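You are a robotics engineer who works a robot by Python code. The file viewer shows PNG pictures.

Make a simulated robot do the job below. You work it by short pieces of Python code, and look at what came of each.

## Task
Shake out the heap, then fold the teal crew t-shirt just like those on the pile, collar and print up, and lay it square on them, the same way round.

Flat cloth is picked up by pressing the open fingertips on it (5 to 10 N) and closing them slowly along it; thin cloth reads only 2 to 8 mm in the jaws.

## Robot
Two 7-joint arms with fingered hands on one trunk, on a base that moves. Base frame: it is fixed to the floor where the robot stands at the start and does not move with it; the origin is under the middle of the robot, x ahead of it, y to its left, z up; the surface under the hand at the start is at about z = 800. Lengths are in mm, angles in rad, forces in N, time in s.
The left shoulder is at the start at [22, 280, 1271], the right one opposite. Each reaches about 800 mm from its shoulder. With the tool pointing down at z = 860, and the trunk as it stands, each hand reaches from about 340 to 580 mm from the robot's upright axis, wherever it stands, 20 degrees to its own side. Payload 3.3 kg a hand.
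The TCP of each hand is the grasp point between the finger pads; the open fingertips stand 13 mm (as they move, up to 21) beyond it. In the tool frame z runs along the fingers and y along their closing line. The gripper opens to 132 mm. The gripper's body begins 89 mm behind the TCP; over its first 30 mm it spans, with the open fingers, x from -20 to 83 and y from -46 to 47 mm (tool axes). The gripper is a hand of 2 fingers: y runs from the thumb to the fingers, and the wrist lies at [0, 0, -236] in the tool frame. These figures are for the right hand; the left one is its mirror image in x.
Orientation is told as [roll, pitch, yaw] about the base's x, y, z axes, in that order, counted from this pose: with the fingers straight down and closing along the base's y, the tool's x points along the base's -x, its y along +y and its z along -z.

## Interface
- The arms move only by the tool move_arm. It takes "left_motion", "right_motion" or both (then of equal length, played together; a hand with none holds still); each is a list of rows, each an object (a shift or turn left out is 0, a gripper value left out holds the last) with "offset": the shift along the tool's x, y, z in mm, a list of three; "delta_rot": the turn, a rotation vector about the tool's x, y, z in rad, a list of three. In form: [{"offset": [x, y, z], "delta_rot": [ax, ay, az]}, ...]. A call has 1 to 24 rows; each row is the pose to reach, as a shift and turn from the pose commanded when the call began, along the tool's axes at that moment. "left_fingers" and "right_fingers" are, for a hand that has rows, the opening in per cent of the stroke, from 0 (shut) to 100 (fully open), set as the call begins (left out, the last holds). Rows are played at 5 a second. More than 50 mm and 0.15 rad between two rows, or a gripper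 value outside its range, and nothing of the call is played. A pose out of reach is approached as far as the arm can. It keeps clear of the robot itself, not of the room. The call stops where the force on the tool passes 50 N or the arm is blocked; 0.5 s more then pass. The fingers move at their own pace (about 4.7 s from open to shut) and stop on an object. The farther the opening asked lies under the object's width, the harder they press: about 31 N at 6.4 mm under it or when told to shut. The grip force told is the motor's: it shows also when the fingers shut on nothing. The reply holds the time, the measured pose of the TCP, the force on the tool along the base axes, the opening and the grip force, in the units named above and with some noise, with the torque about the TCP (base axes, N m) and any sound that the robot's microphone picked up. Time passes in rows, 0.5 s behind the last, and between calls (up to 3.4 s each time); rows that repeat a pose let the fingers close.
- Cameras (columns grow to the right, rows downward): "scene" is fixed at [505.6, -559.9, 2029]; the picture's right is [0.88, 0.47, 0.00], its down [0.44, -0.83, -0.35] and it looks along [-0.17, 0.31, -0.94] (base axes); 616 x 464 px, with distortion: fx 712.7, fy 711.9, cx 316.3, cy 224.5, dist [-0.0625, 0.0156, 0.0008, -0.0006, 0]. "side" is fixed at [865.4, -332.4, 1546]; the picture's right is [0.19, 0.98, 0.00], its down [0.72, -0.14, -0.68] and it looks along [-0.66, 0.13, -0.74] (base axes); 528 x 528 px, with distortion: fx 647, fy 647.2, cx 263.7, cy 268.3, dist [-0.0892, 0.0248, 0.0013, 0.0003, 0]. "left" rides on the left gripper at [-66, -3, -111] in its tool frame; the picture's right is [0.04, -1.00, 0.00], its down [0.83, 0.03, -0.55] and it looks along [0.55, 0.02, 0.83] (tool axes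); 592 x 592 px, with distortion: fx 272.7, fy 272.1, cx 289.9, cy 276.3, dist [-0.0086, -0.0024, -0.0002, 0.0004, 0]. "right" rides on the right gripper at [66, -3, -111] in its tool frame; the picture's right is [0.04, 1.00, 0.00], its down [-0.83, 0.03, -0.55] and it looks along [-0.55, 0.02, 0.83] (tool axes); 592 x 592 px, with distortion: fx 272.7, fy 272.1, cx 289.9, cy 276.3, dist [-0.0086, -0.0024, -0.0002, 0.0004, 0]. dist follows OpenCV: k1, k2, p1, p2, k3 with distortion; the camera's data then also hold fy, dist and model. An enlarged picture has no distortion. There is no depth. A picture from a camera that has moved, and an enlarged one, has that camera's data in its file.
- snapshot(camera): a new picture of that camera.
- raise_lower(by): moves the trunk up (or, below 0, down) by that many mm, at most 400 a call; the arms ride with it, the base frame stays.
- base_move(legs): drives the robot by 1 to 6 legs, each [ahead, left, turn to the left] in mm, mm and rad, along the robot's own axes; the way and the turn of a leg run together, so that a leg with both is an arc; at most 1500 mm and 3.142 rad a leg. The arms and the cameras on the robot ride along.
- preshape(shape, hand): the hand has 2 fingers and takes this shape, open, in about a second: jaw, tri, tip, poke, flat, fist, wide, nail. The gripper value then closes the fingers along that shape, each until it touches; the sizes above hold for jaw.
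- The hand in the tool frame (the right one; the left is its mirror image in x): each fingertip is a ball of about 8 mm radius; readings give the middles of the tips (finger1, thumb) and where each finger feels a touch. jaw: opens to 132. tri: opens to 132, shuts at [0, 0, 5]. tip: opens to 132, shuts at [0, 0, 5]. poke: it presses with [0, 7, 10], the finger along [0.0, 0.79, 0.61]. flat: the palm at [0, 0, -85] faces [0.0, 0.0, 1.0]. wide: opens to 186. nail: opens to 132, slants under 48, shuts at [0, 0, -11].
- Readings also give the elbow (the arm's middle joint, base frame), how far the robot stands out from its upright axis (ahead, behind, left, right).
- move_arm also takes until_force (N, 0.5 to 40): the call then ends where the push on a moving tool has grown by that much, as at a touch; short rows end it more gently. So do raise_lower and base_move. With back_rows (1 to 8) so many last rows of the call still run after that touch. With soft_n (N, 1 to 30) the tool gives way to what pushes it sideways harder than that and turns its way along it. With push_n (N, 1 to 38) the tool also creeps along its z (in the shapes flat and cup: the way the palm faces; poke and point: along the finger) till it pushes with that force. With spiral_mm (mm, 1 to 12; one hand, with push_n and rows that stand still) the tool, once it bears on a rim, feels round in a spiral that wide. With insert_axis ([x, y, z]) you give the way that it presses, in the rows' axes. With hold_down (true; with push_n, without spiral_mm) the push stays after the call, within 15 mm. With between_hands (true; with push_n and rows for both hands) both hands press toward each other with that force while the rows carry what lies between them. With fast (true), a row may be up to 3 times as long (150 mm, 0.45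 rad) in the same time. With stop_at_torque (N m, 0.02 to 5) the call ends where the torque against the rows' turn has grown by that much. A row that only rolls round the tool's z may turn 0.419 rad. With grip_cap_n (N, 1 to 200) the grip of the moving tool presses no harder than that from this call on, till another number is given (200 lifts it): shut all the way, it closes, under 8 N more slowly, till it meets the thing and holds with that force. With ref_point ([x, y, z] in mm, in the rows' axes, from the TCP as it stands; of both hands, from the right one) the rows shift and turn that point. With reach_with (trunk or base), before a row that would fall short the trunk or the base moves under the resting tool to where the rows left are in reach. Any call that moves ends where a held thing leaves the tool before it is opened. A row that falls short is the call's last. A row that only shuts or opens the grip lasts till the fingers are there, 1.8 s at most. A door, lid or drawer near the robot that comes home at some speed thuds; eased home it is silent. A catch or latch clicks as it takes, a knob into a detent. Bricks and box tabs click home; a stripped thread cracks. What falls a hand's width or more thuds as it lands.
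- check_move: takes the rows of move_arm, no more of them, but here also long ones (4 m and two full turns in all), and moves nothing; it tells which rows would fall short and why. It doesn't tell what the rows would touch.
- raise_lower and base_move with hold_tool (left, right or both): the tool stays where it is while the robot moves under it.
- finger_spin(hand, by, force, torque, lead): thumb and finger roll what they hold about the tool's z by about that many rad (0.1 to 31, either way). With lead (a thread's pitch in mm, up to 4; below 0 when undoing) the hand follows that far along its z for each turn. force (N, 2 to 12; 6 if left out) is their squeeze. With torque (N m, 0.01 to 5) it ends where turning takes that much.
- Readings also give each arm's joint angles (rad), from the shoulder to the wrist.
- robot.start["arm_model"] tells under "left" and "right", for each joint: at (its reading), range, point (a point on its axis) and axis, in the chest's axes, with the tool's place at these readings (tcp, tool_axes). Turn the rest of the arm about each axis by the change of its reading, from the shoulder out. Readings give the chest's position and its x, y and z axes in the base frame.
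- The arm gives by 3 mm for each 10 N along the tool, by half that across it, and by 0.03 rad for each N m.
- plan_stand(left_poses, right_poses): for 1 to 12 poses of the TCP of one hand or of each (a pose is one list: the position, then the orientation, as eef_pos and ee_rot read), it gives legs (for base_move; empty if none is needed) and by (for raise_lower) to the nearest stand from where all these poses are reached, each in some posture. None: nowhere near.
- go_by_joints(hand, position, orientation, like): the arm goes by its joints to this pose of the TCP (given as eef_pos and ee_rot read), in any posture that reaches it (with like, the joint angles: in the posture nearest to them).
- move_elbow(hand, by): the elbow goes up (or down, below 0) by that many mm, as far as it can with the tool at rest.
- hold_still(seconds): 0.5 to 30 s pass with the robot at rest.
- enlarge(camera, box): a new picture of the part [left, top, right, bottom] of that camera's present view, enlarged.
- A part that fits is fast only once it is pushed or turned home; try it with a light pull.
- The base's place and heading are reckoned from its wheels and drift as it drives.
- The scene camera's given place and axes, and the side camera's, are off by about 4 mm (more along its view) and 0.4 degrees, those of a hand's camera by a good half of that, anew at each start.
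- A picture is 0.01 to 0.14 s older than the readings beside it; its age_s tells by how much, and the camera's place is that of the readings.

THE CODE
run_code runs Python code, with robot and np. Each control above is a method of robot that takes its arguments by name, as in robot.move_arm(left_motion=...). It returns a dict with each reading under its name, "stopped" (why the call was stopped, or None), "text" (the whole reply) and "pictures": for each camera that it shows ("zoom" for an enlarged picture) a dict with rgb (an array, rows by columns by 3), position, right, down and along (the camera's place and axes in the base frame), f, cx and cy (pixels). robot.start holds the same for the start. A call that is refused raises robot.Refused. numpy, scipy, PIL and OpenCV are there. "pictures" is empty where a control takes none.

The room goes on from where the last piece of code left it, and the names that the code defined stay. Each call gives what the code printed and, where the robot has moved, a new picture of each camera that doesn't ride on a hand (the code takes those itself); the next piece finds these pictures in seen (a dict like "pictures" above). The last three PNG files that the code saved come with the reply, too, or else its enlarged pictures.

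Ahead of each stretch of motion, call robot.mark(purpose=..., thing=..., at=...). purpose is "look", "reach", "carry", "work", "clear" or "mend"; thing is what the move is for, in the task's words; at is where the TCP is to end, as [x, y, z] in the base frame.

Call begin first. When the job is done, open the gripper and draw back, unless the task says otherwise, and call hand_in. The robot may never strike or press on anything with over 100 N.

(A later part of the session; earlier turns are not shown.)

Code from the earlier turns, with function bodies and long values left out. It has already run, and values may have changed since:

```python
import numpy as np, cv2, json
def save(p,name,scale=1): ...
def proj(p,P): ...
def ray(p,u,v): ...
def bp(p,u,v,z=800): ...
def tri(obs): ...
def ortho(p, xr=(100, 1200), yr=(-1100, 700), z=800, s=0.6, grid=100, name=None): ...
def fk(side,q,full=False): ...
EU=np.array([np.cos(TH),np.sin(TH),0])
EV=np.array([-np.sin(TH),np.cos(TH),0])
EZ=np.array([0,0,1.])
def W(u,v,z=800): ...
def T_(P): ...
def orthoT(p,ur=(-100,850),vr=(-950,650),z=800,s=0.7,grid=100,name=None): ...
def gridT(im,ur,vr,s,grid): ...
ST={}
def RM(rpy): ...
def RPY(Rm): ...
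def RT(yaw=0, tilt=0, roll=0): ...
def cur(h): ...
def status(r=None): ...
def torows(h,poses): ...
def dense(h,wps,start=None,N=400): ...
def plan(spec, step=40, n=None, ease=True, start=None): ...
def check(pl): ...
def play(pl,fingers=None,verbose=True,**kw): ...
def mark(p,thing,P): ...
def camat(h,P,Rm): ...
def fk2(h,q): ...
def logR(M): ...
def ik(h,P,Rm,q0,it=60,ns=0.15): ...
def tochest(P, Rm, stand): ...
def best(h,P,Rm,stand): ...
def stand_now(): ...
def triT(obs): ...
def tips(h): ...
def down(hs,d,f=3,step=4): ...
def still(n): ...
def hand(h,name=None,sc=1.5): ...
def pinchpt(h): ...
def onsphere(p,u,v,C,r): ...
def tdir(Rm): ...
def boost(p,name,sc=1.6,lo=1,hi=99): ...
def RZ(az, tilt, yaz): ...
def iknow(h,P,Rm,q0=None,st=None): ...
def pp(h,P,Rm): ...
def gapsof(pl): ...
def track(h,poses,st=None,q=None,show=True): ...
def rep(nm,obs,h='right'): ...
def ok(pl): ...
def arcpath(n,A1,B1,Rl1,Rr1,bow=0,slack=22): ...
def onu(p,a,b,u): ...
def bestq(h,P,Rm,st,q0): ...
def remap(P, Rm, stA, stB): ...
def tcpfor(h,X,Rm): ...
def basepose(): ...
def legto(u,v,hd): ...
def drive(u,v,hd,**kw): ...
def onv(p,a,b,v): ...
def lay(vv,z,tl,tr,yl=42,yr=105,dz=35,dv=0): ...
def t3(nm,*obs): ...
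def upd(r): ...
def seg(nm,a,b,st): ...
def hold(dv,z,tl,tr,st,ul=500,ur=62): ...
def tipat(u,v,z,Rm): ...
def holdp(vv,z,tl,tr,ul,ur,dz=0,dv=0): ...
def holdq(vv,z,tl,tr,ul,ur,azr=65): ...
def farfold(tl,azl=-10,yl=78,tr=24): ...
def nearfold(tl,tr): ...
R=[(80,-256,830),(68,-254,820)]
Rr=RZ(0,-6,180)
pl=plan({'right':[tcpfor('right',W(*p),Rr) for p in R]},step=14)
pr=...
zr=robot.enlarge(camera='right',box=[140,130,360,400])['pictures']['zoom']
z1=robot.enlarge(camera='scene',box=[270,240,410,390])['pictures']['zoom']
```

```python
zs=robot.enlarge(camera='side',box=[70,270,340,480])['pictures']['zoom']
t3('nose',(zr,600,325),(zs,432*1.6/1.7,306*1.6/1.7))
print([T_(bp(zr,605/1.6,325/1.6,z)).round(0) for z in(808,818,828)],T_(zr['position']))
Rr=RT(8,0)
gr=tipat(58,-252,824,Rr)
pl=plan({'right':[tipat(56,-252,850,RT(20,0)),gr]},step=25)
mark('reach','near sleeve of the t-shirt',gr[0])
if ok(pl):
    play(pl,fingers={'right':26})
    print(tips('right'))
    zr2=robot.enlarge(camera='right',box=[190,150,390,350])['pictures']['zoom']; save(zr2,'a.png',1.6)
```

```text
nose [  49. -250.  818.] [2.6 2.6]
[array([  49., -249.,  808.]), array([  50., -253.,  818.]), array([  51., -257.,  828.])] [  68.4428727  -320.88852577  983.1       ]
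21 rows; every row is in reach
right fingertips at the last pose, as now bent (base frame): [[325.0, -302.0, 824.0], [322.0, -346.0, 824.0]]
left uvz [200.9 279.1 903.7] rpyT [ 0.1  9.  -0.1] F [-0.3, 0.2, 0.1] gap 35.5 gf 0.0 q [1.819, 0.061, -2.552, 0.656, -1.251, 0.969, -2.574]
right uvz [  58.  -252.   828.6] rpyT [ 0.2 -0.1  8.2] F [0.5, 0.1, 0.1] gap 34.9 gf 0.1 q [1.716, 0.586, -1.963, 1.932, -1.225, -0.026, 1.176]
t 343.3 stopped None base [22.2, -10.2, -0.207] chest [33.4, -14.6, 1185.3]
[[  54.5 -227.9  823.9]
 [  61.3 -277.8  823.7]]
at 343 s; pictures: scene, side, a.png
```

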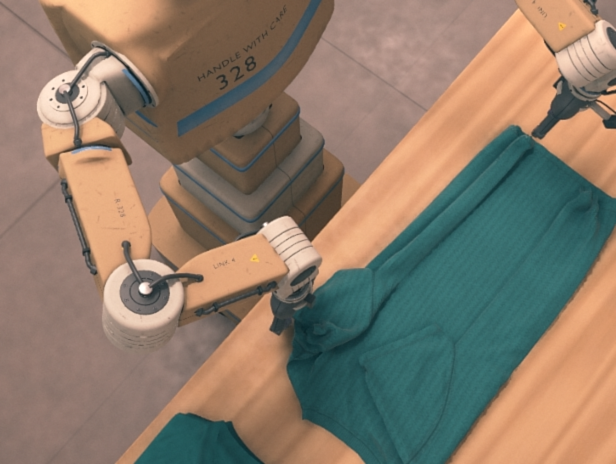

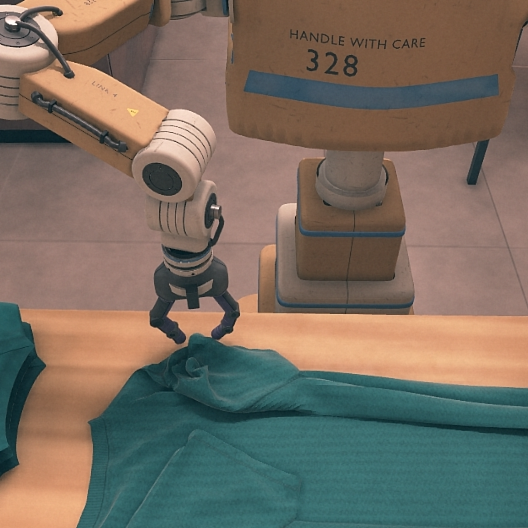

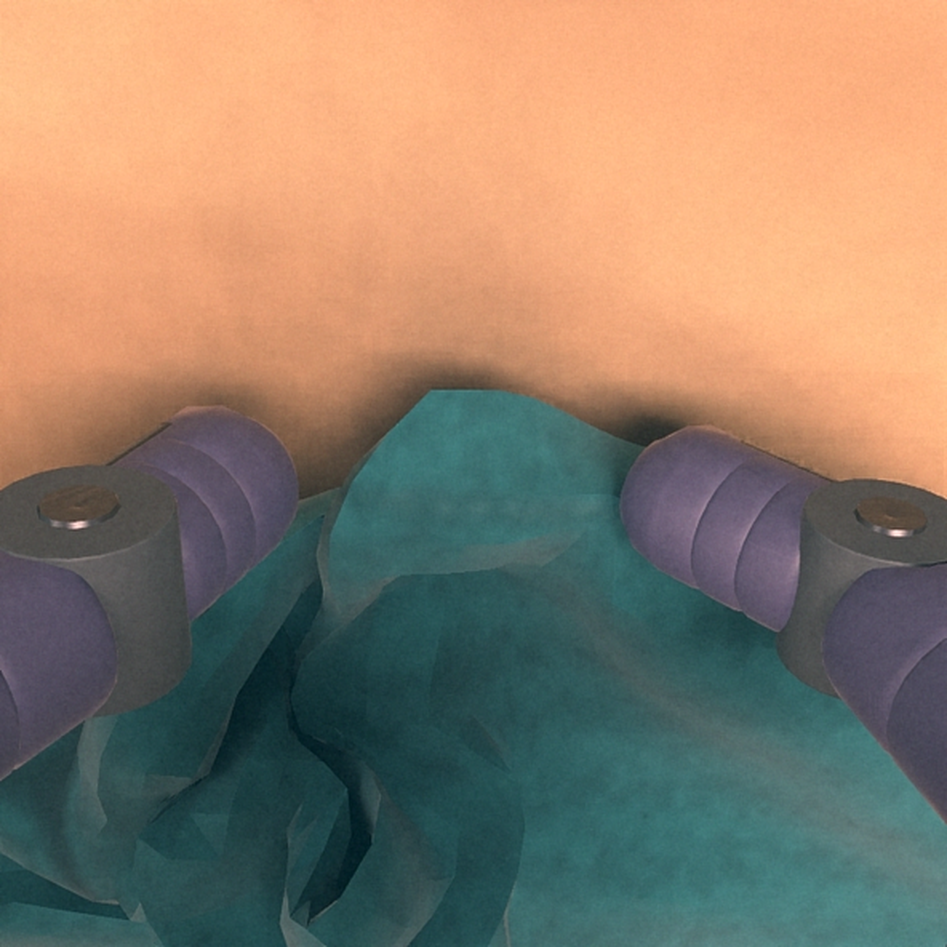

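```python
g=tipat(58,-253,818,RT(2,0))
play({'right':[tipat(58,-252.5,821,RT(5,0))]+[g]*6},fingers={'right':0})
zr=robot.enlarge(camera='right',box=[190,150,390,350])['pictures']['zoom']; save(zr,'a.png',1.4)
mark('work','near sleeve of the t-shirt',W(335,-250,826))
pl=plan({'right':[tcpfor('right',W(45,-254,862),RT(0,0))]},step=14)
if ok(pl):
    play(pl)
    pr=hand('right','b.png')
    zs=robot.enlarge(camera='side',box=[70,250,340,480])['pictures']['zoom']; save(zs,'c.png',1.6)
```

```text
left uvz [200.9 279.  903.7] rpyT [ 0.1  9.  -0.1] F [-0.4, 0.2, 0.1] gap 35.5 gf 0.2 q [1.817, 0.061, -2.552, 0.656, -1.251, 0.969, -2.574]
right uvz [  58.  -252.2  823.1] rpyT [-0.3  0.2  2.1] F [0.3, -0.1, 0.0] gap 0.0 gf 31.6 q [1.696, 0.576, -1.957, 1.915, -1.234, -0.037, 1.278]
t 345.2 stopped None base [22.2, -10.2, -0.207] chest [33.4, -14.6, 1185.3]
5 rows; every row is in reach
right fingertips at the last pose, as now bent (base frame): [[311.0, -316.0, 863.0], [308.0, -331.0, 864.0]]
left uvz [200.8 278.9 903.6] rpyT [ 0.1  9.  -0.1] F [-0.3, 0.2, -0.3] gap 35.5 gf 0.1 q [1.819, 0.061, -2.552, 0.656, -1.251, 0.97, -2.574]
right uvz [  44.2 -256.3  870. ] rpyT [ 0.1 -0.2  0.1] F [0.0, 0.0, -0.3] gap 0.0 gf 30.8 q [1.868, 0.618, -1.988, 2.068, -1.237, 0.063, 1.412]
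t 346.7 stopped None base [22.2, -10.2, -0.207] chest [33.2, -14.6, 1185.1]
at 347 s; pictures: scene, side, a.png, b.png, c.png
```

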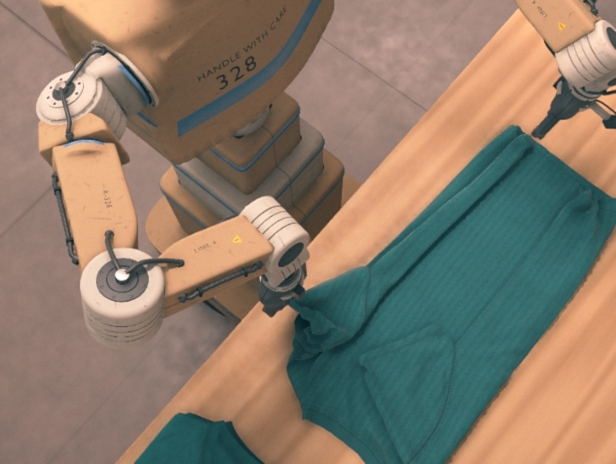

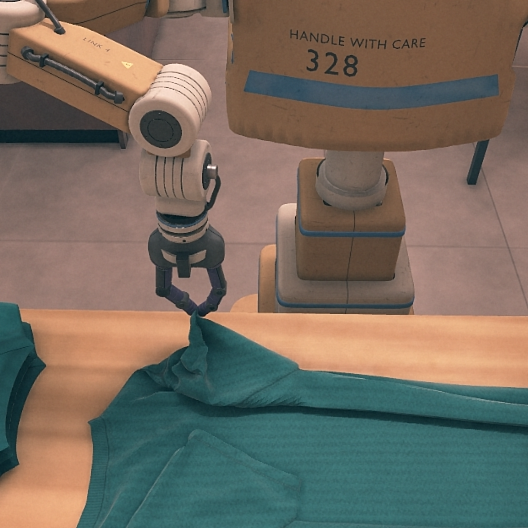

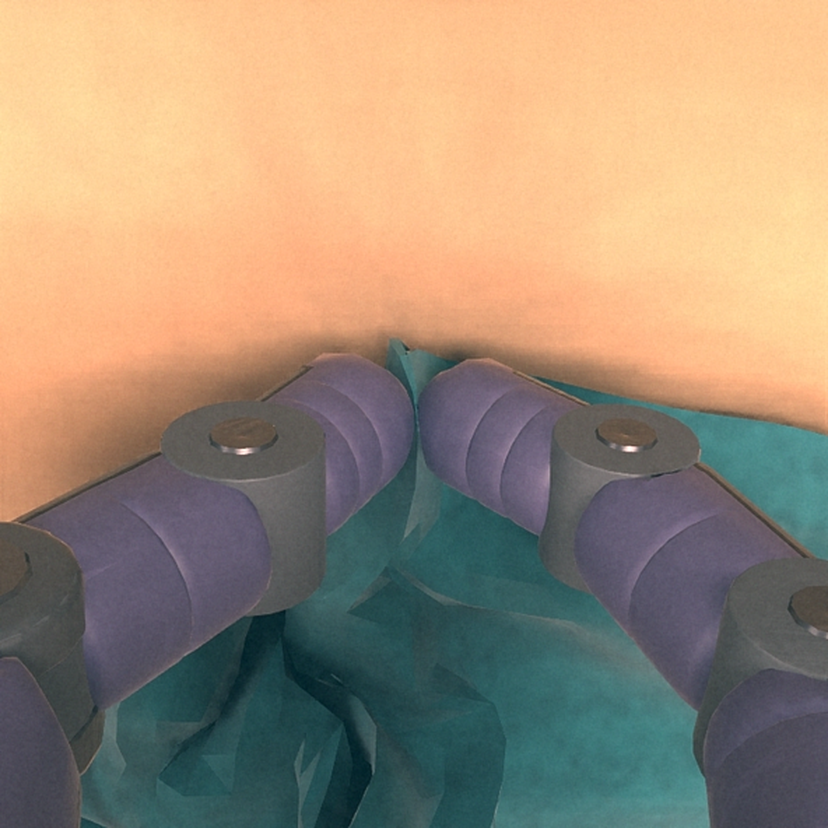

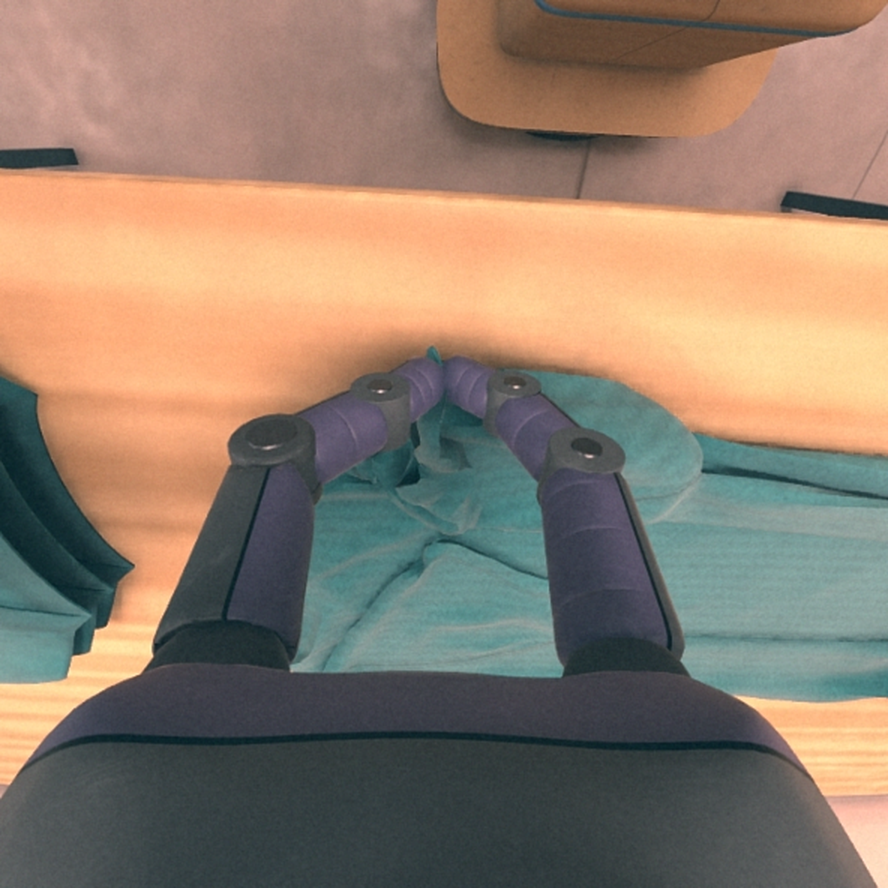

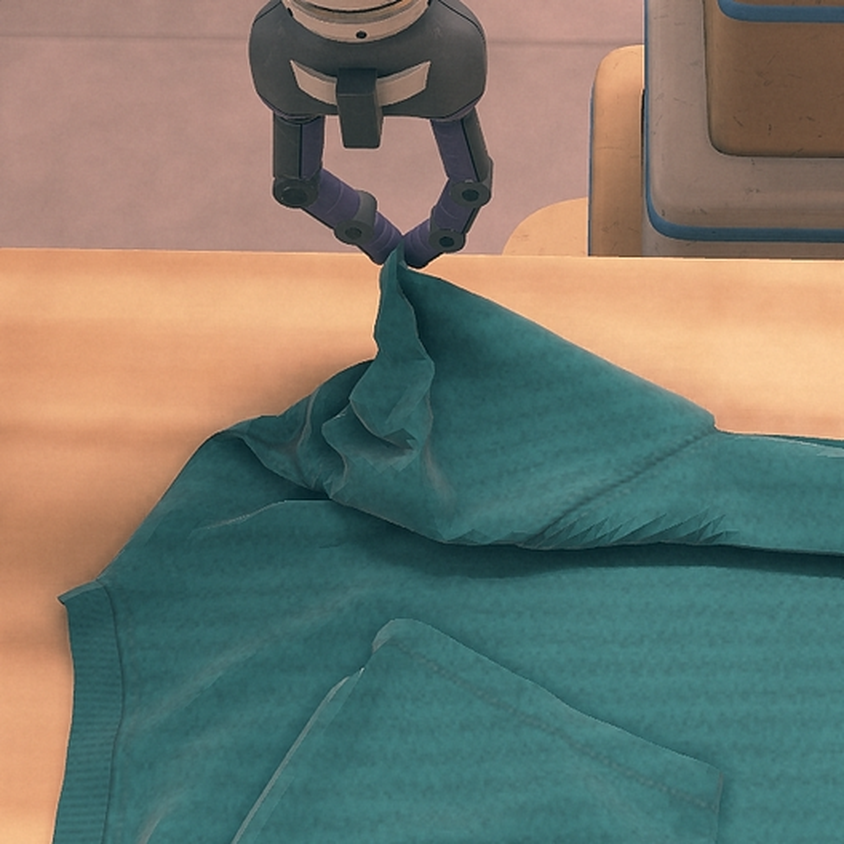

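```python
R=[(78,-252,945),(128,-248,994)]
pl=plan({'right':[tcpfor('right',W(*p),RT(0,t)) for p,t in zip(R,(-3,-5))]},step=24)
if ok(pl):
    play(pl)
    ps=hand('scene')
    zs=robot.enlarge(camera='side',box=[60,200,380,500])['pictures']['zoom']; save(zs,'a.png',1.7)
    c=orthoT(ps,(-100,500),(-550,450),803,0.95,50,'c.png')
```

```text
8 rows; every row is in reach
right fingertips at the last pose, as now bent (base frame): [[394.0, -328.0, 993.0], [391.0, -341.0, 997.0]]
left uvz [201.  279.1 903.7] rpyT [ 0.1  9.  -0.1] F [-0.4, 0.1, -0.2] gap 35.5 gf 0.0 q [1.822, 0.063, -2.55, 0.66, -1.255, 0.967, -2.576]
right uvz [ 129.3 -251.9 1001.1] rpyT [-0.1  5.  -0.4] F [0.2, -0.2, -0.3] gap 0.0 gf 30.7 q [2.225, 0.328, -2.213, 1.48, -1.269, 0.693, 1.044]
t 349.4 stopped None base [22.2, -10.2, -0.207] chest [33.6, -14.4, 1184.1]
at 350 s; pictures: scene, side, a.png, c.png
```

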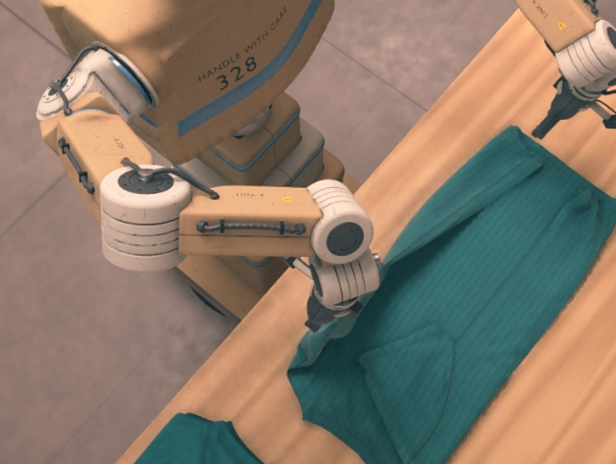

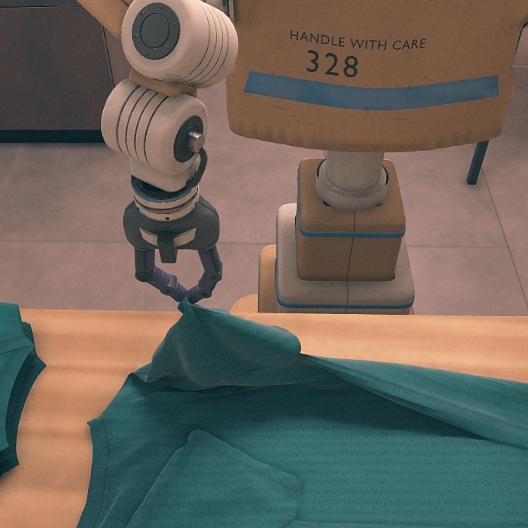

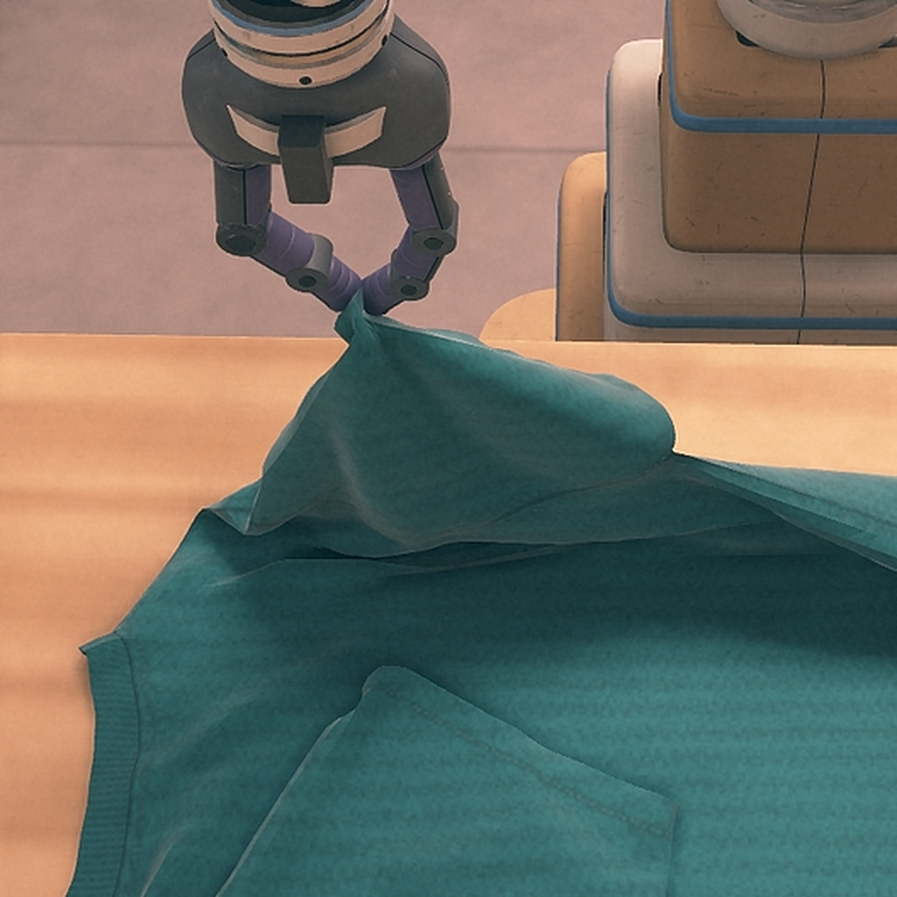

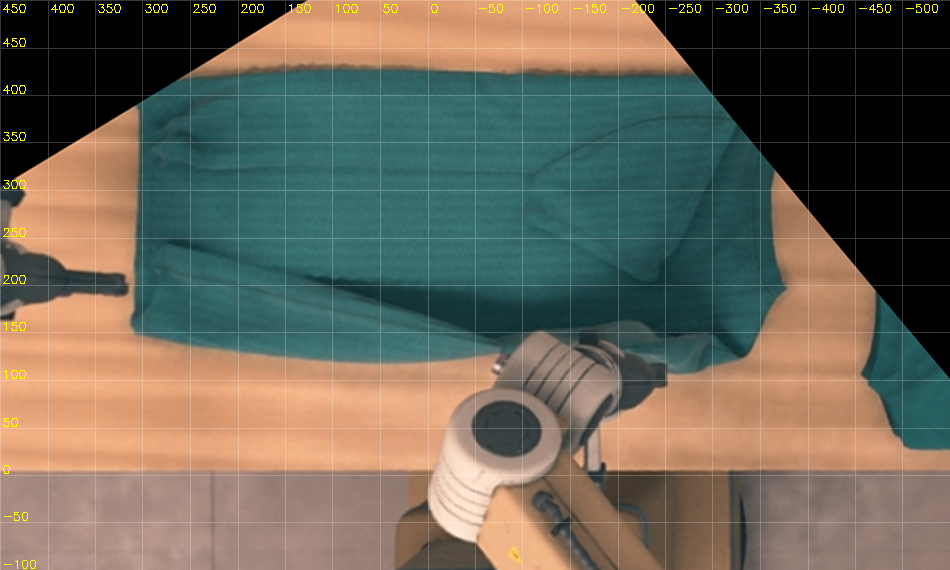

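```python
R=[(222,-247,912),(298,-246,840)]
pl=plan({'right':[tcpfor('right',W(*p),RT(0,t)) for p,t in zip(R,(4,16))]},step=22)
if ok(pl):
    play(pl)
    ps=hand('scene'); pr=hand('right','b.png')
    zs=robot.enlarge(camera='scene',box=[280,100,616,464])['pictures']['zoom']; save(zs,'a.png',1.6)
    c=orthoT(ps,(-100,500),(-550,450),803,0.95,50,'c.png')
```

```text
12 rows; every row is in reach
right fingertips at the last pose, as now bent (base frame): [[560.0, -360.0, 838.0], [557.0, -372.0, 842.0]]
left uvz [201.3 279.2 903.6] rpyT [ 0.1  9.  -0.1] F [-0.2, 0.2, -0.1] gap 35.5 gf 0.0 q [1.822, 0.063, -2.546, 0.66, -1.257, 0.965, -2.578]
right uvz [ 296.4 -249.2  845.7] rpyT [  0.1 -16.2  -0.1] F [-0.1, 0.7, -0.1] gap 0.0 gf 31.0 q [1.709, 0.161, -2.238, 0.853, -0.906, 0.288, 0.853]
t 353.5 stopped None base [22.2, -10.2, -0.207] chest [34.2, -14.3, 1184.2]
at 354 s; pictures: scene, side, b.png, a.png, c.png
```

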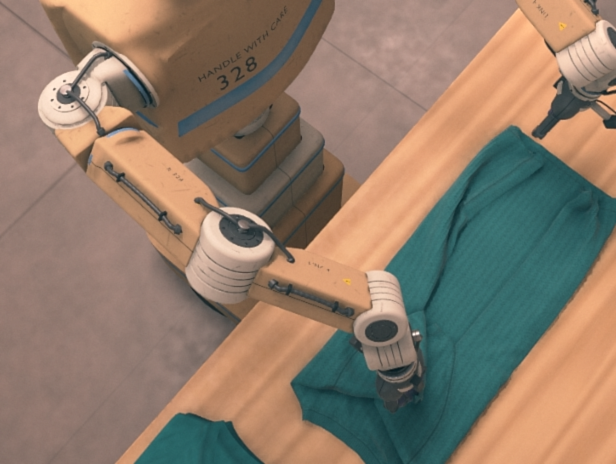

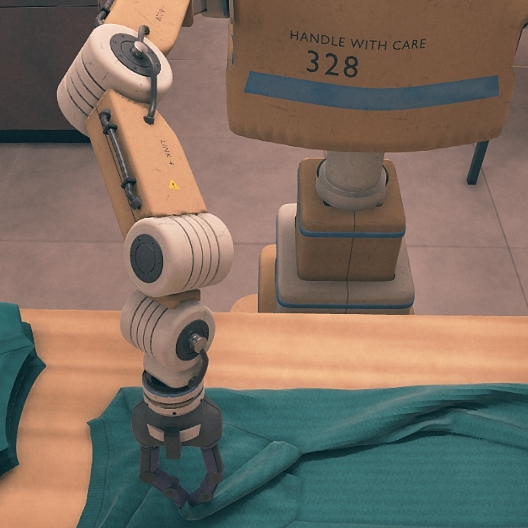

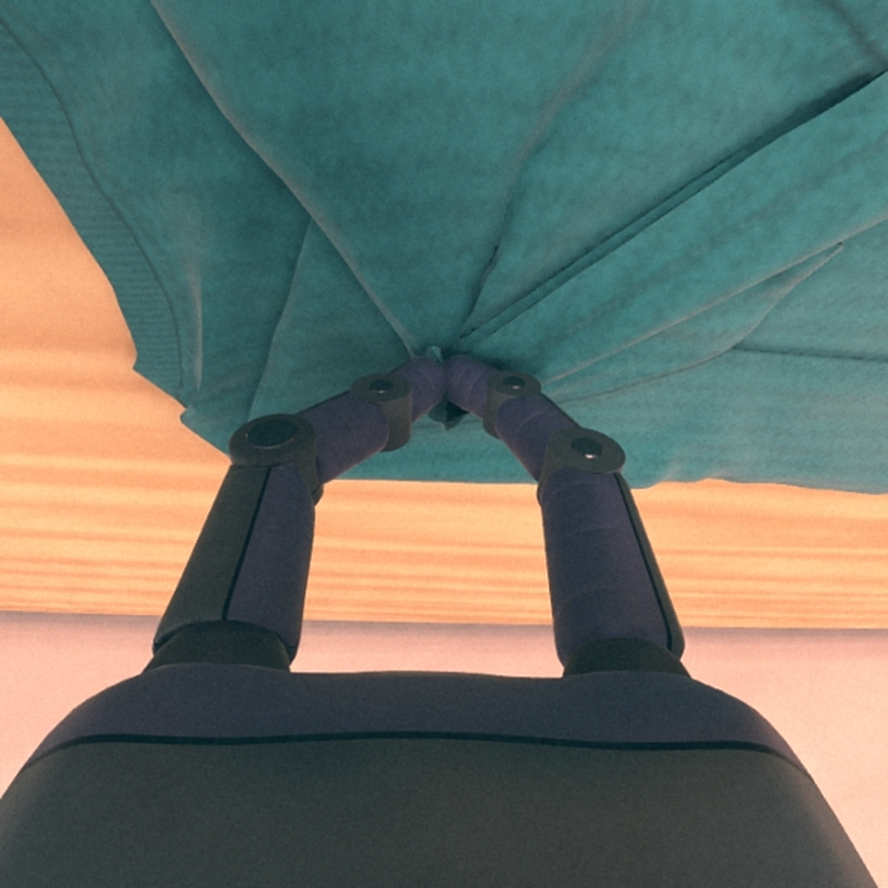

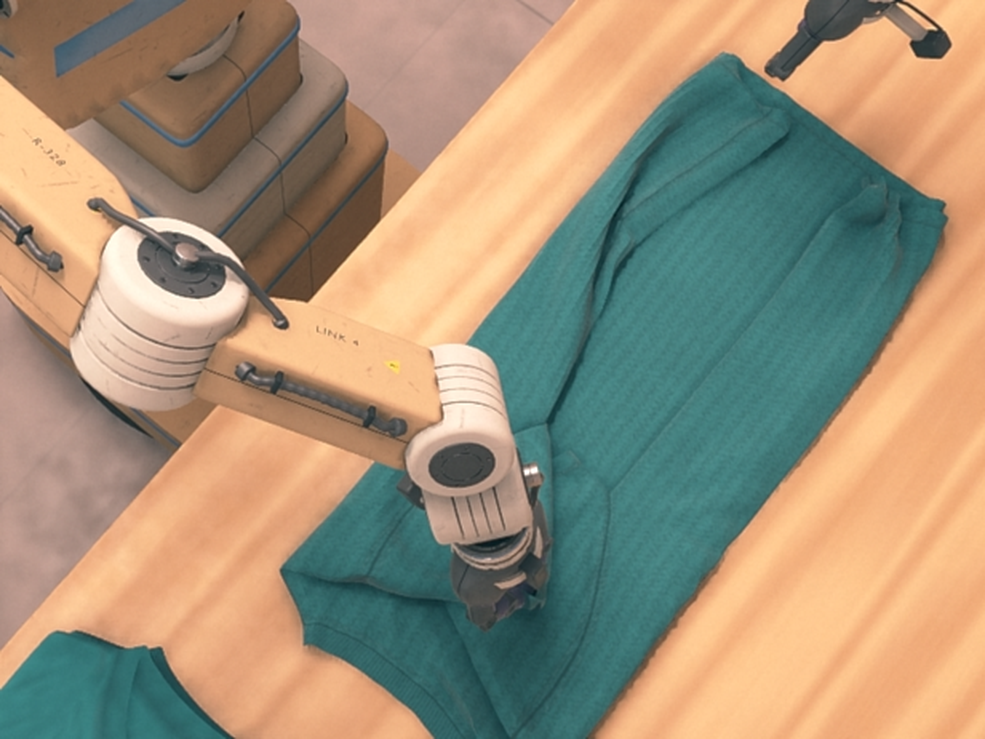

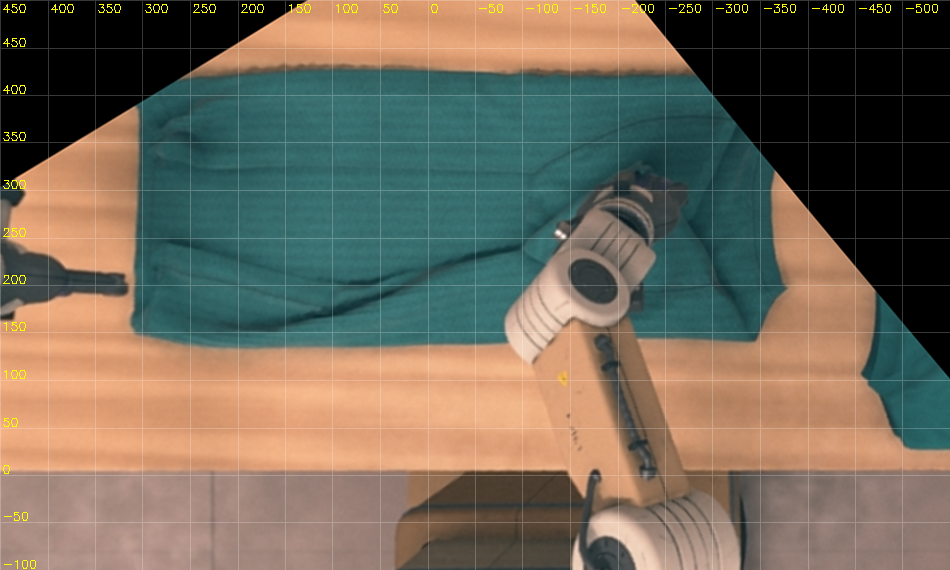

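```python
def segd(a,b,c,d,n=9):
    A=a+np.linspace(0,1,n)[:,None]*(b-a); B=c+np.linspace(0,1,n)[:,None]*(d-c)
    return np.linalg.norm(A[:,None]-B[None],axis=2).min()
def armpts(h,q):
    p,T,pts,_=fk2(h,q); cam=p+T@np.array([66 if h=='right' else -66,0,-120.])
    return dict(sh=pts[1],el=pts[3],wr=pts[5],palm=p-T[:,2]*95,tcp=p,cam=cam)
def clear2(ql,qr):
    a,b=armpts('left',ql),armpts('right',qr); m=1e9
    S=[('sh','el',60),('el','wr',55),('wr','palm',50),('palm','tcp',35),('cam','cam',25)]
    for s1,e1,r1 in S:
        for s2,e2,r2 in S: m=min(m,segd(a[s1],a[e1],b[s2],b[e2])-r1-r2)
    return m
def evalseq(seq,q0=None):
    # seq: list of (stand,{hand:(P,R)}); returns worst error, margin, clearance
    q={}; out=[]
    for i,(st,ps_) in enumerate(seq):
        row=[]
        for h,(P,Rm) in ps_.items():
            if h not in q: r_=best(h,P,Rm,st) if q0 is None else iknow(h,P,Rm,q0[h],st)
            else: r_=iknow(h,P,Rm,q[h],st)
            q[h]=r_[0]; row+= [r_[1],r_[2]]
        out.append(row+[clear2(q['left'],q['right'])])
    return np.array(out),q
def ST_(u,v,hd,z=1184): 
    return (u+12*np.cos(np.radians(hd)),v+12*np.sin(np.radians(hd)),hd,z)
import time,itertools
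t0=time.time(); res=[]
for hd,bu,bv,cz in itertools.product((0,-12,-24),(-170,-220),(200,260),(1184,)):
    for (yl,tl),(yr,tr) in itertools.product(((-5,20),(-15,30)),((5,0),(15,15))):
        Rl,Rr=RT(yl,tl),RT(yr,tr); st=ST_(bu,bv,hd,cz)
        seq=[(st,{'left':tipat(372,v,z,Rl),'right':tipat(180,v,z,Rr)}) for v,z in((275,812),(130,960),(-20,1105))]
        o,q=evalseq(seq); res.append((o[:,[0,2]].max(),o[:,[1,3]].min(),o[:,4].min(),hd,bu,bv,cz,yl,tl,yr,tr,o[:,[0,2]].max(0).round(0)))
res.sort(key=lambda r:(round(r[0]/3),-r[1]))
for r_ in res[:16]: print(np.round(r_[:3],2),r_[3:])
print(time.time()-t0)
```

```text
[105.03   0.    23.23] (-24, -220, 260, 1184, -15, 30, 15, 15, array([105.,  75.]))
[120.02   0.    63.87] (-24, -220, 200, 1184, -5, 20, 15, 15, array([ 92., 120.]))
[120.02   0.    53.88] (-24, -220, 200, 1184, -15, 30, 15, 15, array([ 44., 120.]))
[128.44   0.    -7.7 ] (-12, -220, 200, 1184, -15, 30, 15, 15, array([128., 112.]))
[130.12   0.    -2.2 ] (-24, -220, 260, 1184, -15, 30, 5, 0, array([105., 130.]))
[134.04   0.   -10.75] (-24, -170, 260, 1184, -5, 20, 5, 0, array([134., 109.]))
[138.     0.   -35.18] (-12, -220, 200, 1184, -15, 30, 5, 0, array([128., 138.]))
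[150.2    0.    -5.01] (-24, -220, 260, 1184, -5, 20, 5, 0, array([150., 130.]))
[150.2    0.    32.04] (-24, -220, 260, 1184, -5, 20, 15, 15, array([150.,  75.]))
[153.07   0.   -21.07] (-12, -170, 200, 1184, -5, 20, 5, 0, array([153.,  95.]))
[156.43   0.   -36.83] (-24, -170, 200, 1184, -5, 20, 5, 0, array([ 70., 156.]))
[156.43   0.   -39.93] (-24, -170, 200, 1184, -15, 30, 5, 0, array([ 88., 156.]))
[164.83   0.   -21.7 ] (-12, -220, 200, 1184, -5, 20, 5, 0, array([165., 138.]))
[164.83   0.    13.36] (-12, -220, 200, 1184, -5, 20, 15, 15, array([165., 112.]))
[ 1.7428e+02  0.0000e+00 -4.0000e-02] (-24, -170, 200, 1184, -5, 20, 15, 15, array([ 70., 174.]))
[174.28   0.     7.68] (-24, -170, 200, 1184, -15, 30, 15, 15, array([ 88., 174.]))
20.484236478805542
at 354 s; pictures: none, as the robot has not moved
```

```python
print(armpts('left',np.array(ST['left_joint angles']))['sh'],ST['trunk travel left (down, up)'])
def rng(h,st,u,z,Rm,vs):
    out=[]; q=None
    for v in vs:
        P,_=tipat(u,v,z,Rm)
        r_=best(h,P,Rm,st) if q is None else iknow(h,P,Rm,q,st)
        if r_[1]>2 and q is not None:
            r2=best(h,P,Rm,st)
            if r2[1]<r_[1]: r_=r2
        q=r_[0]; out.append('#' if r_[1]<2 and r_[2]>0.1 else '+' if r_[1]<2 else '.')
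    return ''.join(out)
vs=np.arange(200,-451,-50); print('dv',vs)
for hd,bu in((0,-200),(-22,-220)):
  for dz in(-372,-250,-120):
    st=ST_(bu,0,hd,1184); z=1184+dz
    print(hd,bu,dz,'L',[rng('left',st,372,z,Rm,vs) for Rm in(RT(-10,22),RZ(-35,42,70))],'R',[rng('right',st,180,z,Rm,vs) for Rm in(RT(10,8),RZ(55,40,115))])
```

```text
[ 16.06863408 282.90001817   0.30865054] [-466.0, 295.0]
dv [ 200  150  100   50    0  -50 -100 -150 -200 -250 -300 -350 -400 -450]
0 -200 -372 L ['####+.........', '######+.......'] R ['...+++########', '##############']
0 -200 -250 L ['####+.........', '#######.......'] R ['...+##########', '+#############']
0 -200 -120 L ['####..........', '#######.......'] R ['...+########++', '+###########++']
-22 -220 -372 L ['########......', '#########+....'] R ['......+#######', '..+###########']
-22 -220 -250 L ['########......', '##########....'] R ['......+#######', '..+###########']
-22 -220 -120 L ['#######+......', '#########+....'] R ['......+######+', '..+###########']
at 354 s; pictures: none, as the robot has not moved
```

```python
def tiltrange(h,st,u,v,z,yaw,sgn,ths=(0,15,30,45,60,75)):
    out=''; q=None
    for t in ths:
        P,Rm=tipat(u,v,z,RT(yaw,sgn*t))
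        r_=best(h,P,Rm,st) if q is None else iknow(h,P,Rm,q,st)
        if r_[1]>2 and q is not None:
            r2=best(h,P,Rm,st)
            if r2[1]<r_[1]: r_=r2
        q=r_[0]; out+='#' if r_[1]<2 and r_[2]>0.1 else '+' if r_[1]<2 else '.'
    return out
print('grasp (fingers to +v): left far / right near   |  right far / left near')
for hd,bu in((15,-190),(0,-160),(-20,-190)):
    for dv in(-150,-50,50,150,250):
        st=ST_(bu,-dv,hd,1184)
        print(hd,bu,dv,tiltrange('left',st,385,0,812,90,1),tiltrange('right',st,160,0,812,-90,-1),'|',tiltrange('right',st,385,0,812,-90,-1),tiltrange('left',st,160,0,812,90,1))
print('release (fingers to -v)')
for hd,bu in((15,-260),(0,-260),(-20,-260),(-35,-260)):
    for dv in(-350,-250,-150,-50,50):
        st=ST_(bu,-dv,hd,1184)
        print(hd,bu,dv,tiltrange('left',st,280,0,865,90,-1),tiltrange('right',st,55,0,865,-90,1),'|',tiltrange('right',st,280,0,865,-90,1),tiltrange('left',st,55,0,865,90,-1))
```

```text
grasp (fingers to +v): left far / right near   |  right far / left near
15 -190 -150 ...... .+#### | #####. ......
15 -190 -50 ...... ..#### | #####. ......
15 -190 50 ...... .+++## | .####. +.....
15 -190 150 ...... .+#### | ...... #+....
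15 -190 250 ...... ..#### | ...... ##+...
0 -160 -150 ...... .+#### | ####.. ......
0 -160 -50 ...... ..#### | .###.. +.....
0 -160 50 ...... .+++## | ...... #+....
0 -160 150 +..... ..#### | ...... ##+...
0 -160 250 ##.... ...+## | ...... ###+..
-20 -190 -150 ...... ###### | ...... +.....
-20 -190 -50 #..... .##### | ...... #+....
-20 -190 50 ##.... ..+### | ...... ##+...
-20 -190 150 ###... ....++ | ...... ###+..
-20 -190 250 ##+##. ...... | ...... ###+..
release (fingers to -v)
15 -260 -350 ...... +..... | ##+..+ ......
15 -260 -250 ...... ...... | ##+.+. .....+
15 -260 -150 ...... ...... | ##++.. ...###
15 -260 -50 ...... ...... | #.+... .+####
15 -260 50 ...... ...... | +..... +#####
0 -260 -350 ...... #+.... | +++#.. ......
0 -260 -250 ...... ...... | #+#... ...+##
0 -260 -150 ...... ...... | ##.... ..####
0 -260 -50 ...+#. ...... | ...... +#####
0 -260 50 .+++#. ...... | ...... ######
-20 -260 -350 ...... ###+.. | ...... ...###
-20 -260 -250 ...+## ##+... | ...... ..####
-20 -260 -150 .##### #+.... | ...... +#####
-20 -260 -50 #+++++ +..... | ...... ######
-20 -260 50 ###### ...... | ...... ##++##
-35 -260 -350 ...### ##+... | ...... ..####
-35 -260 -250 .##### #+.... | ...... +#####
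-35 -260 -150 ###### ...... | ...... ######
-35 -260 -50 ###### ...... | ...... ##..+#
-35 -260 50 ###### ...... | ...... ....+#
at 354 s; pictures: none, as the robot has not moved
```

```python
res=[]
for hd,bu,bv in((0,-200,225),(0,-230,225),(0,-200,200),(-8,-210,270),(-8,-240,270),(-15,-220,310),(-15,-250,310)):
    st=ST_(bu,bv,hd,1230)
    Ls={(y,t):best('left',*tipat(372,275,812,RT(y,t)),st) for y,t in((0,20),(-8,25),(-15,25),(-15,35))}
    Rs={(y,t):best('right',*tipat(180,275,812,RT(y,t)),st) for y,t in((0,10),(10,15),(15,25),(20,35),(10,35))}
    for kl,a in Ls.items():
        for kr,b in Rs.items():
            if max(a[1],b[1])<2: res.append((min(a[2],b[2]),clear2(a[0],b[0]),hd,bu,bv,kl,kr,round(a[2],2),round(b[2],2)))
res.sort(key=lambda r:-(min(r[0],0.25)+min(r[1],40)/200))
for r_ in res[:25]: print(np.round(r_[:2],2),r_[2:])
```

```text
[ 0.41 64.02] (0, -200, 225, (-15, 35), (20, 35), np.float64(0.41), np.float64(0.42))
[ 0.36 62.66] (0, -200, 225, (-15, 35), (10, 35), np.float64(0.41), np.float64(0.36))
[ 0.31 64.02] (0, -230, 225, (-15, 35), (20, 35), np.float64(0.31), np.float64(0.39))
[ 0.31 62.66] (0, -230, 225, (-15, 35), (10, 35), np.float64(0.31), np.float64(0.34))
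[ 0.29 90.77] (0, -200, 200, (-8, 25), (20, 35), np.float64(0.29), np.float64(0.34))
[ 0.28 89.77] (0, -200, 200, (-8, 25), (10, 35), np.float64(0.29), np.float64(0.28))
[ 0.33 91.94] (0, -200, 200, (-15, 25), (20, 35), np.float64(0.33), np.float64(0.34))
[ 0.28 92.02] (0, -200, 200, (-15, 25), (10, 35), np.float64(0.33), np.float64(0.28))
[ 0.34 64.02] (0, -200, 200, (-15, 35), (20, 35), np.float64(0.49), np.float64(0.34))
[ 0.28 62.66] (0, -200, 200, (-15, 35), (10, 35), np.float64(0.49), np.float64(0.28))
[ 0.25 67.97] (-8, -210, 270, (-8, 25), (20, 35), np.float64(0.25), np.float64(0.42))
[ 0.25 59.64] (-8, -210, 270, (-8, 25), (10, 35), np.float64(0.25), np.float64(0.38))
[ 0.31 91.94] (-8, -210, 270, (-15, 25), (20, 35), np.float64(0.31), np.float64(0.42))
[ 0.31 92.02] (-8, -210, 270, (-15, 25), (10, 35), np.float64(0.31), np.float64(0.38))
[ 0.42 64.02] (-8, -210, 270, (-15, 35), (20, 35), np.float64(0.47), np.float64(0.42))
[ 0.38 62.66] (-8, -210, 270, (-15, 35), (10, 35), np.float64(0.47), np.float64(0.38))
[ 0.39 64.02] (-8, -240, 270, (-15, 35), (20, 35), np.float64(0.39), np.float64(0.4))
[ 0.34 62.66] (-8, -240, 270, (-15, 35), (10, 35), np.float64(0.39), np.float64(0.34))
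[ 0.3  90.77] (-15, -220, 310, (-8, 25), (20, 35), np.float64(0.3), np.float64(0.43))
[ 0.3  90.87] (-15, -220, 310, (-8, 25), (10, 35), np.float64(0.3), np.float64(0.37))
[ 0.37 91.94] (-15, -220, 310, (-15, 25), (20, 35), np.float64(0.37), np.float64(0.43))
[ 0.37 92.02] (-15, -220, 310, (-15, 25), (10, 35), np.float64(0.37), np.float64(0.37))
[ 0.43 64.02] (-15, -220, 310, (-15, 35), (20, 35), np.float64(0.51), np.float64(0.43))
[ 0.37 62.66] (-15, -220, 310, (-15, 35), (10, 35), np.float64(0.51), np.float64(0.37))
[ 0.28 81.85] (-15, -250, 310, (-15, 25), (20, 35), np.float64(0.28), np.float64(0.39))
at 354 s; pictures: none, as the robot has not moved
```

```python
def hp(v,z,Rl,Rr,ul=372,ur=180): return {'left':tipat(ul,v,z,Rl),'right':tipat(ur,v,z,Rr)}
for cz in(1184,1240):
  for Rl2,Rr2,nm in((RZ(-35,42,70),RZ(50,42,112),'a'),(RZ(-40,48,70),RZ(40,48,108),'b'),(RZ(-30,45,75),RZ(30,50,105),'c')):
    Rl,Rr=RT(-10,26),RT(10,33)
    A,B,C=ST_(-200,225,0,cz),ST_(-200,-55,0,cz),ST_(-200,-175,0,cz)
    seq=[(A,hp(275,812,Rl,Rr)),(A,hp(205,950,Rl2,Rr2)),(A,hp(135,1095,Rl2,Rr2)),(ST_(-200,90,0,cz),hp(135,1095,Rl2,Rr2)),(B,hp(135,1095,Rl2,Rr2)),(C,hp(-130,965,Rl2,Rr2)),(C,hp(-285,835,Rl2,Rr2))]
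    o,q=evalseq(seq); print(cz,nm); print(np.round(o.T,2))
```

```text
1184 a
[[0.0000e+00 0.0000e+00 0.0000e+00 0.0000e+00 0.0000e+00 0.0000e+00
  0.0000e+00]
 [2.7000e-01 4.8000e-01 1.7000e-01 6.0000e-01 5.9000e-01 6.9000e-01
  9.0000e-02]
 [0.0000e+00 0.0000e+00 1.5227e+02 6.6320e+01 8.1000e+01 0.0000e+00
  0.0000e+00]
 [3.2000e-01 6.0000e-02 0.0000e+00 0.0000e+00 0.0000e+00 1.2000e-01
  1.3000e-01]
 [8.3610e+01 7.6480e+01 9.7540e+01 7.3210e+01 9.6960e+01 7.6480e+01
  7.6480e+01]]
1184 b
[[0.0000e+00 0.0000e+00 0.0000e+00 0.0000e+00 0.0000e+00 0.0000e+00
  0.0000e+00]
 [2.7000e-01 6.0000e-01 3.2000e-01 6.7000e-01 6.7000e-01 7.5000e-01
  2.2000e-01]
 [0.0000e+00 0.0000e+00 1.6863e+02 3.2910e+01 1.0659e+02 0.0000e+00
  7.0500e+00]
 [3.2000e-01 1.6000e-01 0.0000e+00 0.0000e+00 0.0000e+00 2.8000e-01
  0.0000e+00]
 [8.3610e+01 7.4590e+01 7.4440e+01 6.9940e+01 7.4170e+01 7.4590e+01
  7.3580e+01]]
1184 c
[[ 0.    0.    0.    0.    0.    0.    0.  ]
 [ 0.27  0.49  0.18  0.57  0.58  0.66  0.12]
 [ 0.    0.   92.83 35.09 53.97  0.    0.  ]
 [ 0.32  0.15  0.    0.    0.    0.27  0.22]
 [83.61 68.26 52.75 67.41 80.85 68.26 68.26]]
1240 a
[[0.000e+00 0.000e+00 0.000e+00 1.879e+01 0.000e+00 0.000e+00 2.000e-02]
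 [2.300e-01 1.900e-01 0.000e+00 0.000e+00 3.000e-02 1.300e-01 0.000e+00]
 [0.000e+00 0.000e+00 8.944e+01 2.254e+01 5.439e+01 0.000e+00 2.119e+01]
 [3.500e-01 2.600e-01 0.000e+00 0.000e+00 0.000e+00 2.100e-01 0.000e+00]
 [4.840e+01 7.648e+01 9.313e+01 6.034e+01 2.940e+01 7.648e+01 7.346e+01]]
1240 b
[[ 0.000e+00  0.000e+00  0.000e+00  2.256e+01  3.814e+01  0.000e+00
   0.000e+00]
 [ 2.300e-01  2.300e-01  0.000e+00  0.000e+00  0.000e+00  2.100e-01
   9.000e-02]
 [ 0.000e+00  0.000e+00  4.848e+01  0.000e+00  3.123e+01  0.000e+00
   0.000e+00]
 [ 3.500e-01  2.500e-01  0.000e+00  2.000e-02  0.000e+00  3.800e-01
   4.300e-01]
 [ 4.840e+01  7.457e+01  6.978e+01  5.920e+01 -3.679e+01  7.457e+01
   7.457e+01]]
1240 c
[[0.000e+00 0.000e+00 0.000e+00 0.000e+00 0.000e+00 0.000e+00 0.000e+00]
 [2.300e-01 2.200e-01 0.000e+00 8.000e-02 8.000e-02 2.000e-01 2.000e-02]
 [0.000e+00 0.000e+00 2.002e+01 0.000e+00 2.499e+01 0.000e+00 0.000e+00]
 [3.500e-01 2.400e-01 0.000e+00 2.000e-02 0.000e+00 3.900e-01 4.000e-01]
 [4.840e+01 6.824e+01 5.671e+01 4.717e+01 9.810e+00 6.675e+01 6.824e+01]]
at 354 s; pictures: none, as the robot has not moved
```

```python
np.set_printoptions(suppress=True,linewidth=160)
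def evalseq(seq,q0=None):
    q={} if q0 is None else dict(q0); out=[]
    for i,(st,ps_) in enumerate(seq):
        row=[]
        for h,(P,Rm) in ps_.items():
            r_=best(h,P,Rm,st) if h not in q else iknow(h,P,Rm,q[h],st)
            if h in q and (r_[1]>1.5 or r_[2]<0.05):
                r2=best(h,P,Rm,st)
                if (round(r2[1]/1.5),-r2[2])<(round(r_[1]/1.5),-r_[2]): r_=r2
            q[h]=r_[0]; row+= [r_[1],r_[2]]
        out.append(row+[clear2(q['left'],q['right'])])
    return np.array(out),q
def show(o): return ' '.join('[%s|%s|%d]'%(('E%d'%a if a>2 else '%.2f'%b),('E%d'%c if c>2 else '%.2f'%d),e) for a,b,c,d,e in o)
Rl,Rr=RT(-10,26),RT(10,33)
for nm,Rl2,Rr2 in(('b',RZ(-35,45,72),RZ(35,46,106)),('c',RZ(-25,38,76),RZ(25,42,103))):
  print(nm)
  for cz in(1184,1240):
    A=ST_(-200,225,0,cz)
    print(' first',cz,show(evalseq([(A,hp(275,812,Rl,Rr)),(A,hp(215,900,Rl2,Rr2)),(A,hp(150,980,Rl2,Rr2)),(A,hp(150,1030,Rl2,Rr2))])[0]))
  for cz in(1270,1320):
    for hd,bu,dv0 in((0,-200,190),(-12,-220,130),(-22,-230,70),(-22,-260,70)):
        C=ST_(bu,20-dv0,hd,cz)
        print(' second',cz,hd,bu,show(evalseq([(C,hp(v,z,Rl2,Rr2)) for v,z in((20,1100),(-80,1010),(-190,915),(-285,835))])[0]))
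```

```text
b
 first 1184 [0.27|0.32|83] [0.56|0.27|72] [0.33|0.03|72] [0.32|0.02|72]
 first 1240 [0.23|0.35|48] [0.29|0.38|72] [0.12|0.09|72] [0.05|0.03|72]
 second 1270 0 -200 [0.64|E27|82] [0.67|0.33|72] [0.49|0.39|72] [E10|0.50|71]
 second 1270 -12 -220 [0.59|0.01|72] [0.72|0.35|72] [0.59|0.56|72] [E8|0.72|72]
 second 1270 -22 -230 [0.50|0.09|72] [0.63|0.44|72] [0.65|0.75|72] [E16|0.96|71]
 second 1270 -22 -260 [0.54|0.07|72] [0.68|0.42|72] [0.61|0.74|72] [E37|0.88|65]
 second 1320 0 -200 [0.57|0.00|73] [0.58|0.40|72] [0.43|0.53|72] [E38|0.68|67]
 second 1320 -12 -220 [0.65|0.02|72] [0.69|0.42|72] [0.54|0.69|72] [E49|0.91|85]
 second 1320 -22 -230 [0.52|0.09|72] [0.76|0.47|72] [0.60|0.79|72] [E44|0.88|80]
 second 1320 -22 -260 [0.63|0.08|72] [0.76|0.43|72] [0.55|0.72|72] [E66|0.79|67]
c
 first 1184 [0.27|0.32|83] [0.39|0.29|75] [0.12|0.07|75] [0.10|0.07|75]
 first 1240 [0.23|0.35|48] [0.23|0.42|75] [0.14|0.12|75] [0.13|0.08|75]
 second 1270 0 -200 [0.57|E53|87] [0.62|0.25|75] [0.34|0.43|75] [E36|0.48|68]
 second 1270 -12 -220 [0.47|E61|99] [0.53|0.19|75] [0.43|0.34|75] [E46|0.70|74]
 second 1270 -22 -230 [0.39|E33|83] [0.47|0.28|75] [0.48|0.71|75] [E53|0.92|77]
 second 1270 -22 -260 [0.42|E49|88] [0.50|0.28|75] [0.43|0.66|75] [E60|0.84|70]
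 second 1320 0 -200 [0.62|E31|83] [0.69|0.32|75] [0.29|0.56|75] [E59|0.66|68]
 second 1320 -12 -220 [0.52|E35|90] [0.60|0.25|75] [0.38|0.61|75] [E74|0.86|80]
 second 1320 -22 -230 [0.44|E33|84] [0.52|0.32|75] [0.44|0.71|75] [E71|0.86|80]
 second 1320 -22 -260 [0.47|E50|90] [0.57|0.31|75] [0.36|0.65|75] [E85|0.78|68]
at 354 s; pictures: none, as the robot has not moved
```

```python
pl=plan({'right':[tcpfor('right',W(308,-245,826),RT(0,17))]},step=8)
play(pl,verbose=False)
RlH,RrH=RT(-10,26),RT(10,33)
stA=ST_(-200,225,0,1184); stN=stand_now()
pre={h:remap(*p,stA,stN) for h,p in hp(275,900,RlH,RrH).items()}
print({h:T_(p[0]).round(0) for h,p in pre.items()})
mark('clear','near sleeve of the t-shirt',pre['right'][0])
P,Rm=cur('right')
rows=[(P+EU*d,Rm) for d in(2,5,8)]+[(P+EU*d+EZ*z,Rm) for d,z in((12,6),(16,20))]
play({'right':rows},fingers={'right':27},verbose=False)
P,Rm=cur('right'); Pl,Rl=cur('left')
spec={'right':[(P+EZ*55+EV*25-EU*10,RT(2,20)),pre['right']],'left':[(Pl+EU*12-EV*45,RT(-2,0)),pre['left']]}
pl=plan(spec,step=40)
if ok(pl):
    play(pl,fingers={'left':27,'right':27})
    ps=hand('scene')
    zs=robot.enlarge(camera='scene',box=[280,100,616,464])['pictures']['zoom']; save(zs,'a.png',1.6)
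    c=orthoT(ps,(-100,500),(-550,450),803,0.95,50,'c.png')
```

```text
{'left': array([271.,  41., 905.]), 'right': array([ 78.,  41., 904.])}
14 rows; right hand would fall short: row 14 (row 14: the arm would meet the robot's body; short by 24.0 mm and 0.017 rad; another posture of the arm reaches the last pose; with reach_with the robot looks for a place from which the rows are in reach)
left fingertips at the last pose, as now bent (base frame): [[603.0, -56.0, 900.0], [584.0, -104.0, 901.0]]
right fingertips at the last pose, as now bent (base frame): [[402.0, -15.0, 900.0], [400.0, -68.0, 900.0]]
at 356 s; pictures: scene, side
```

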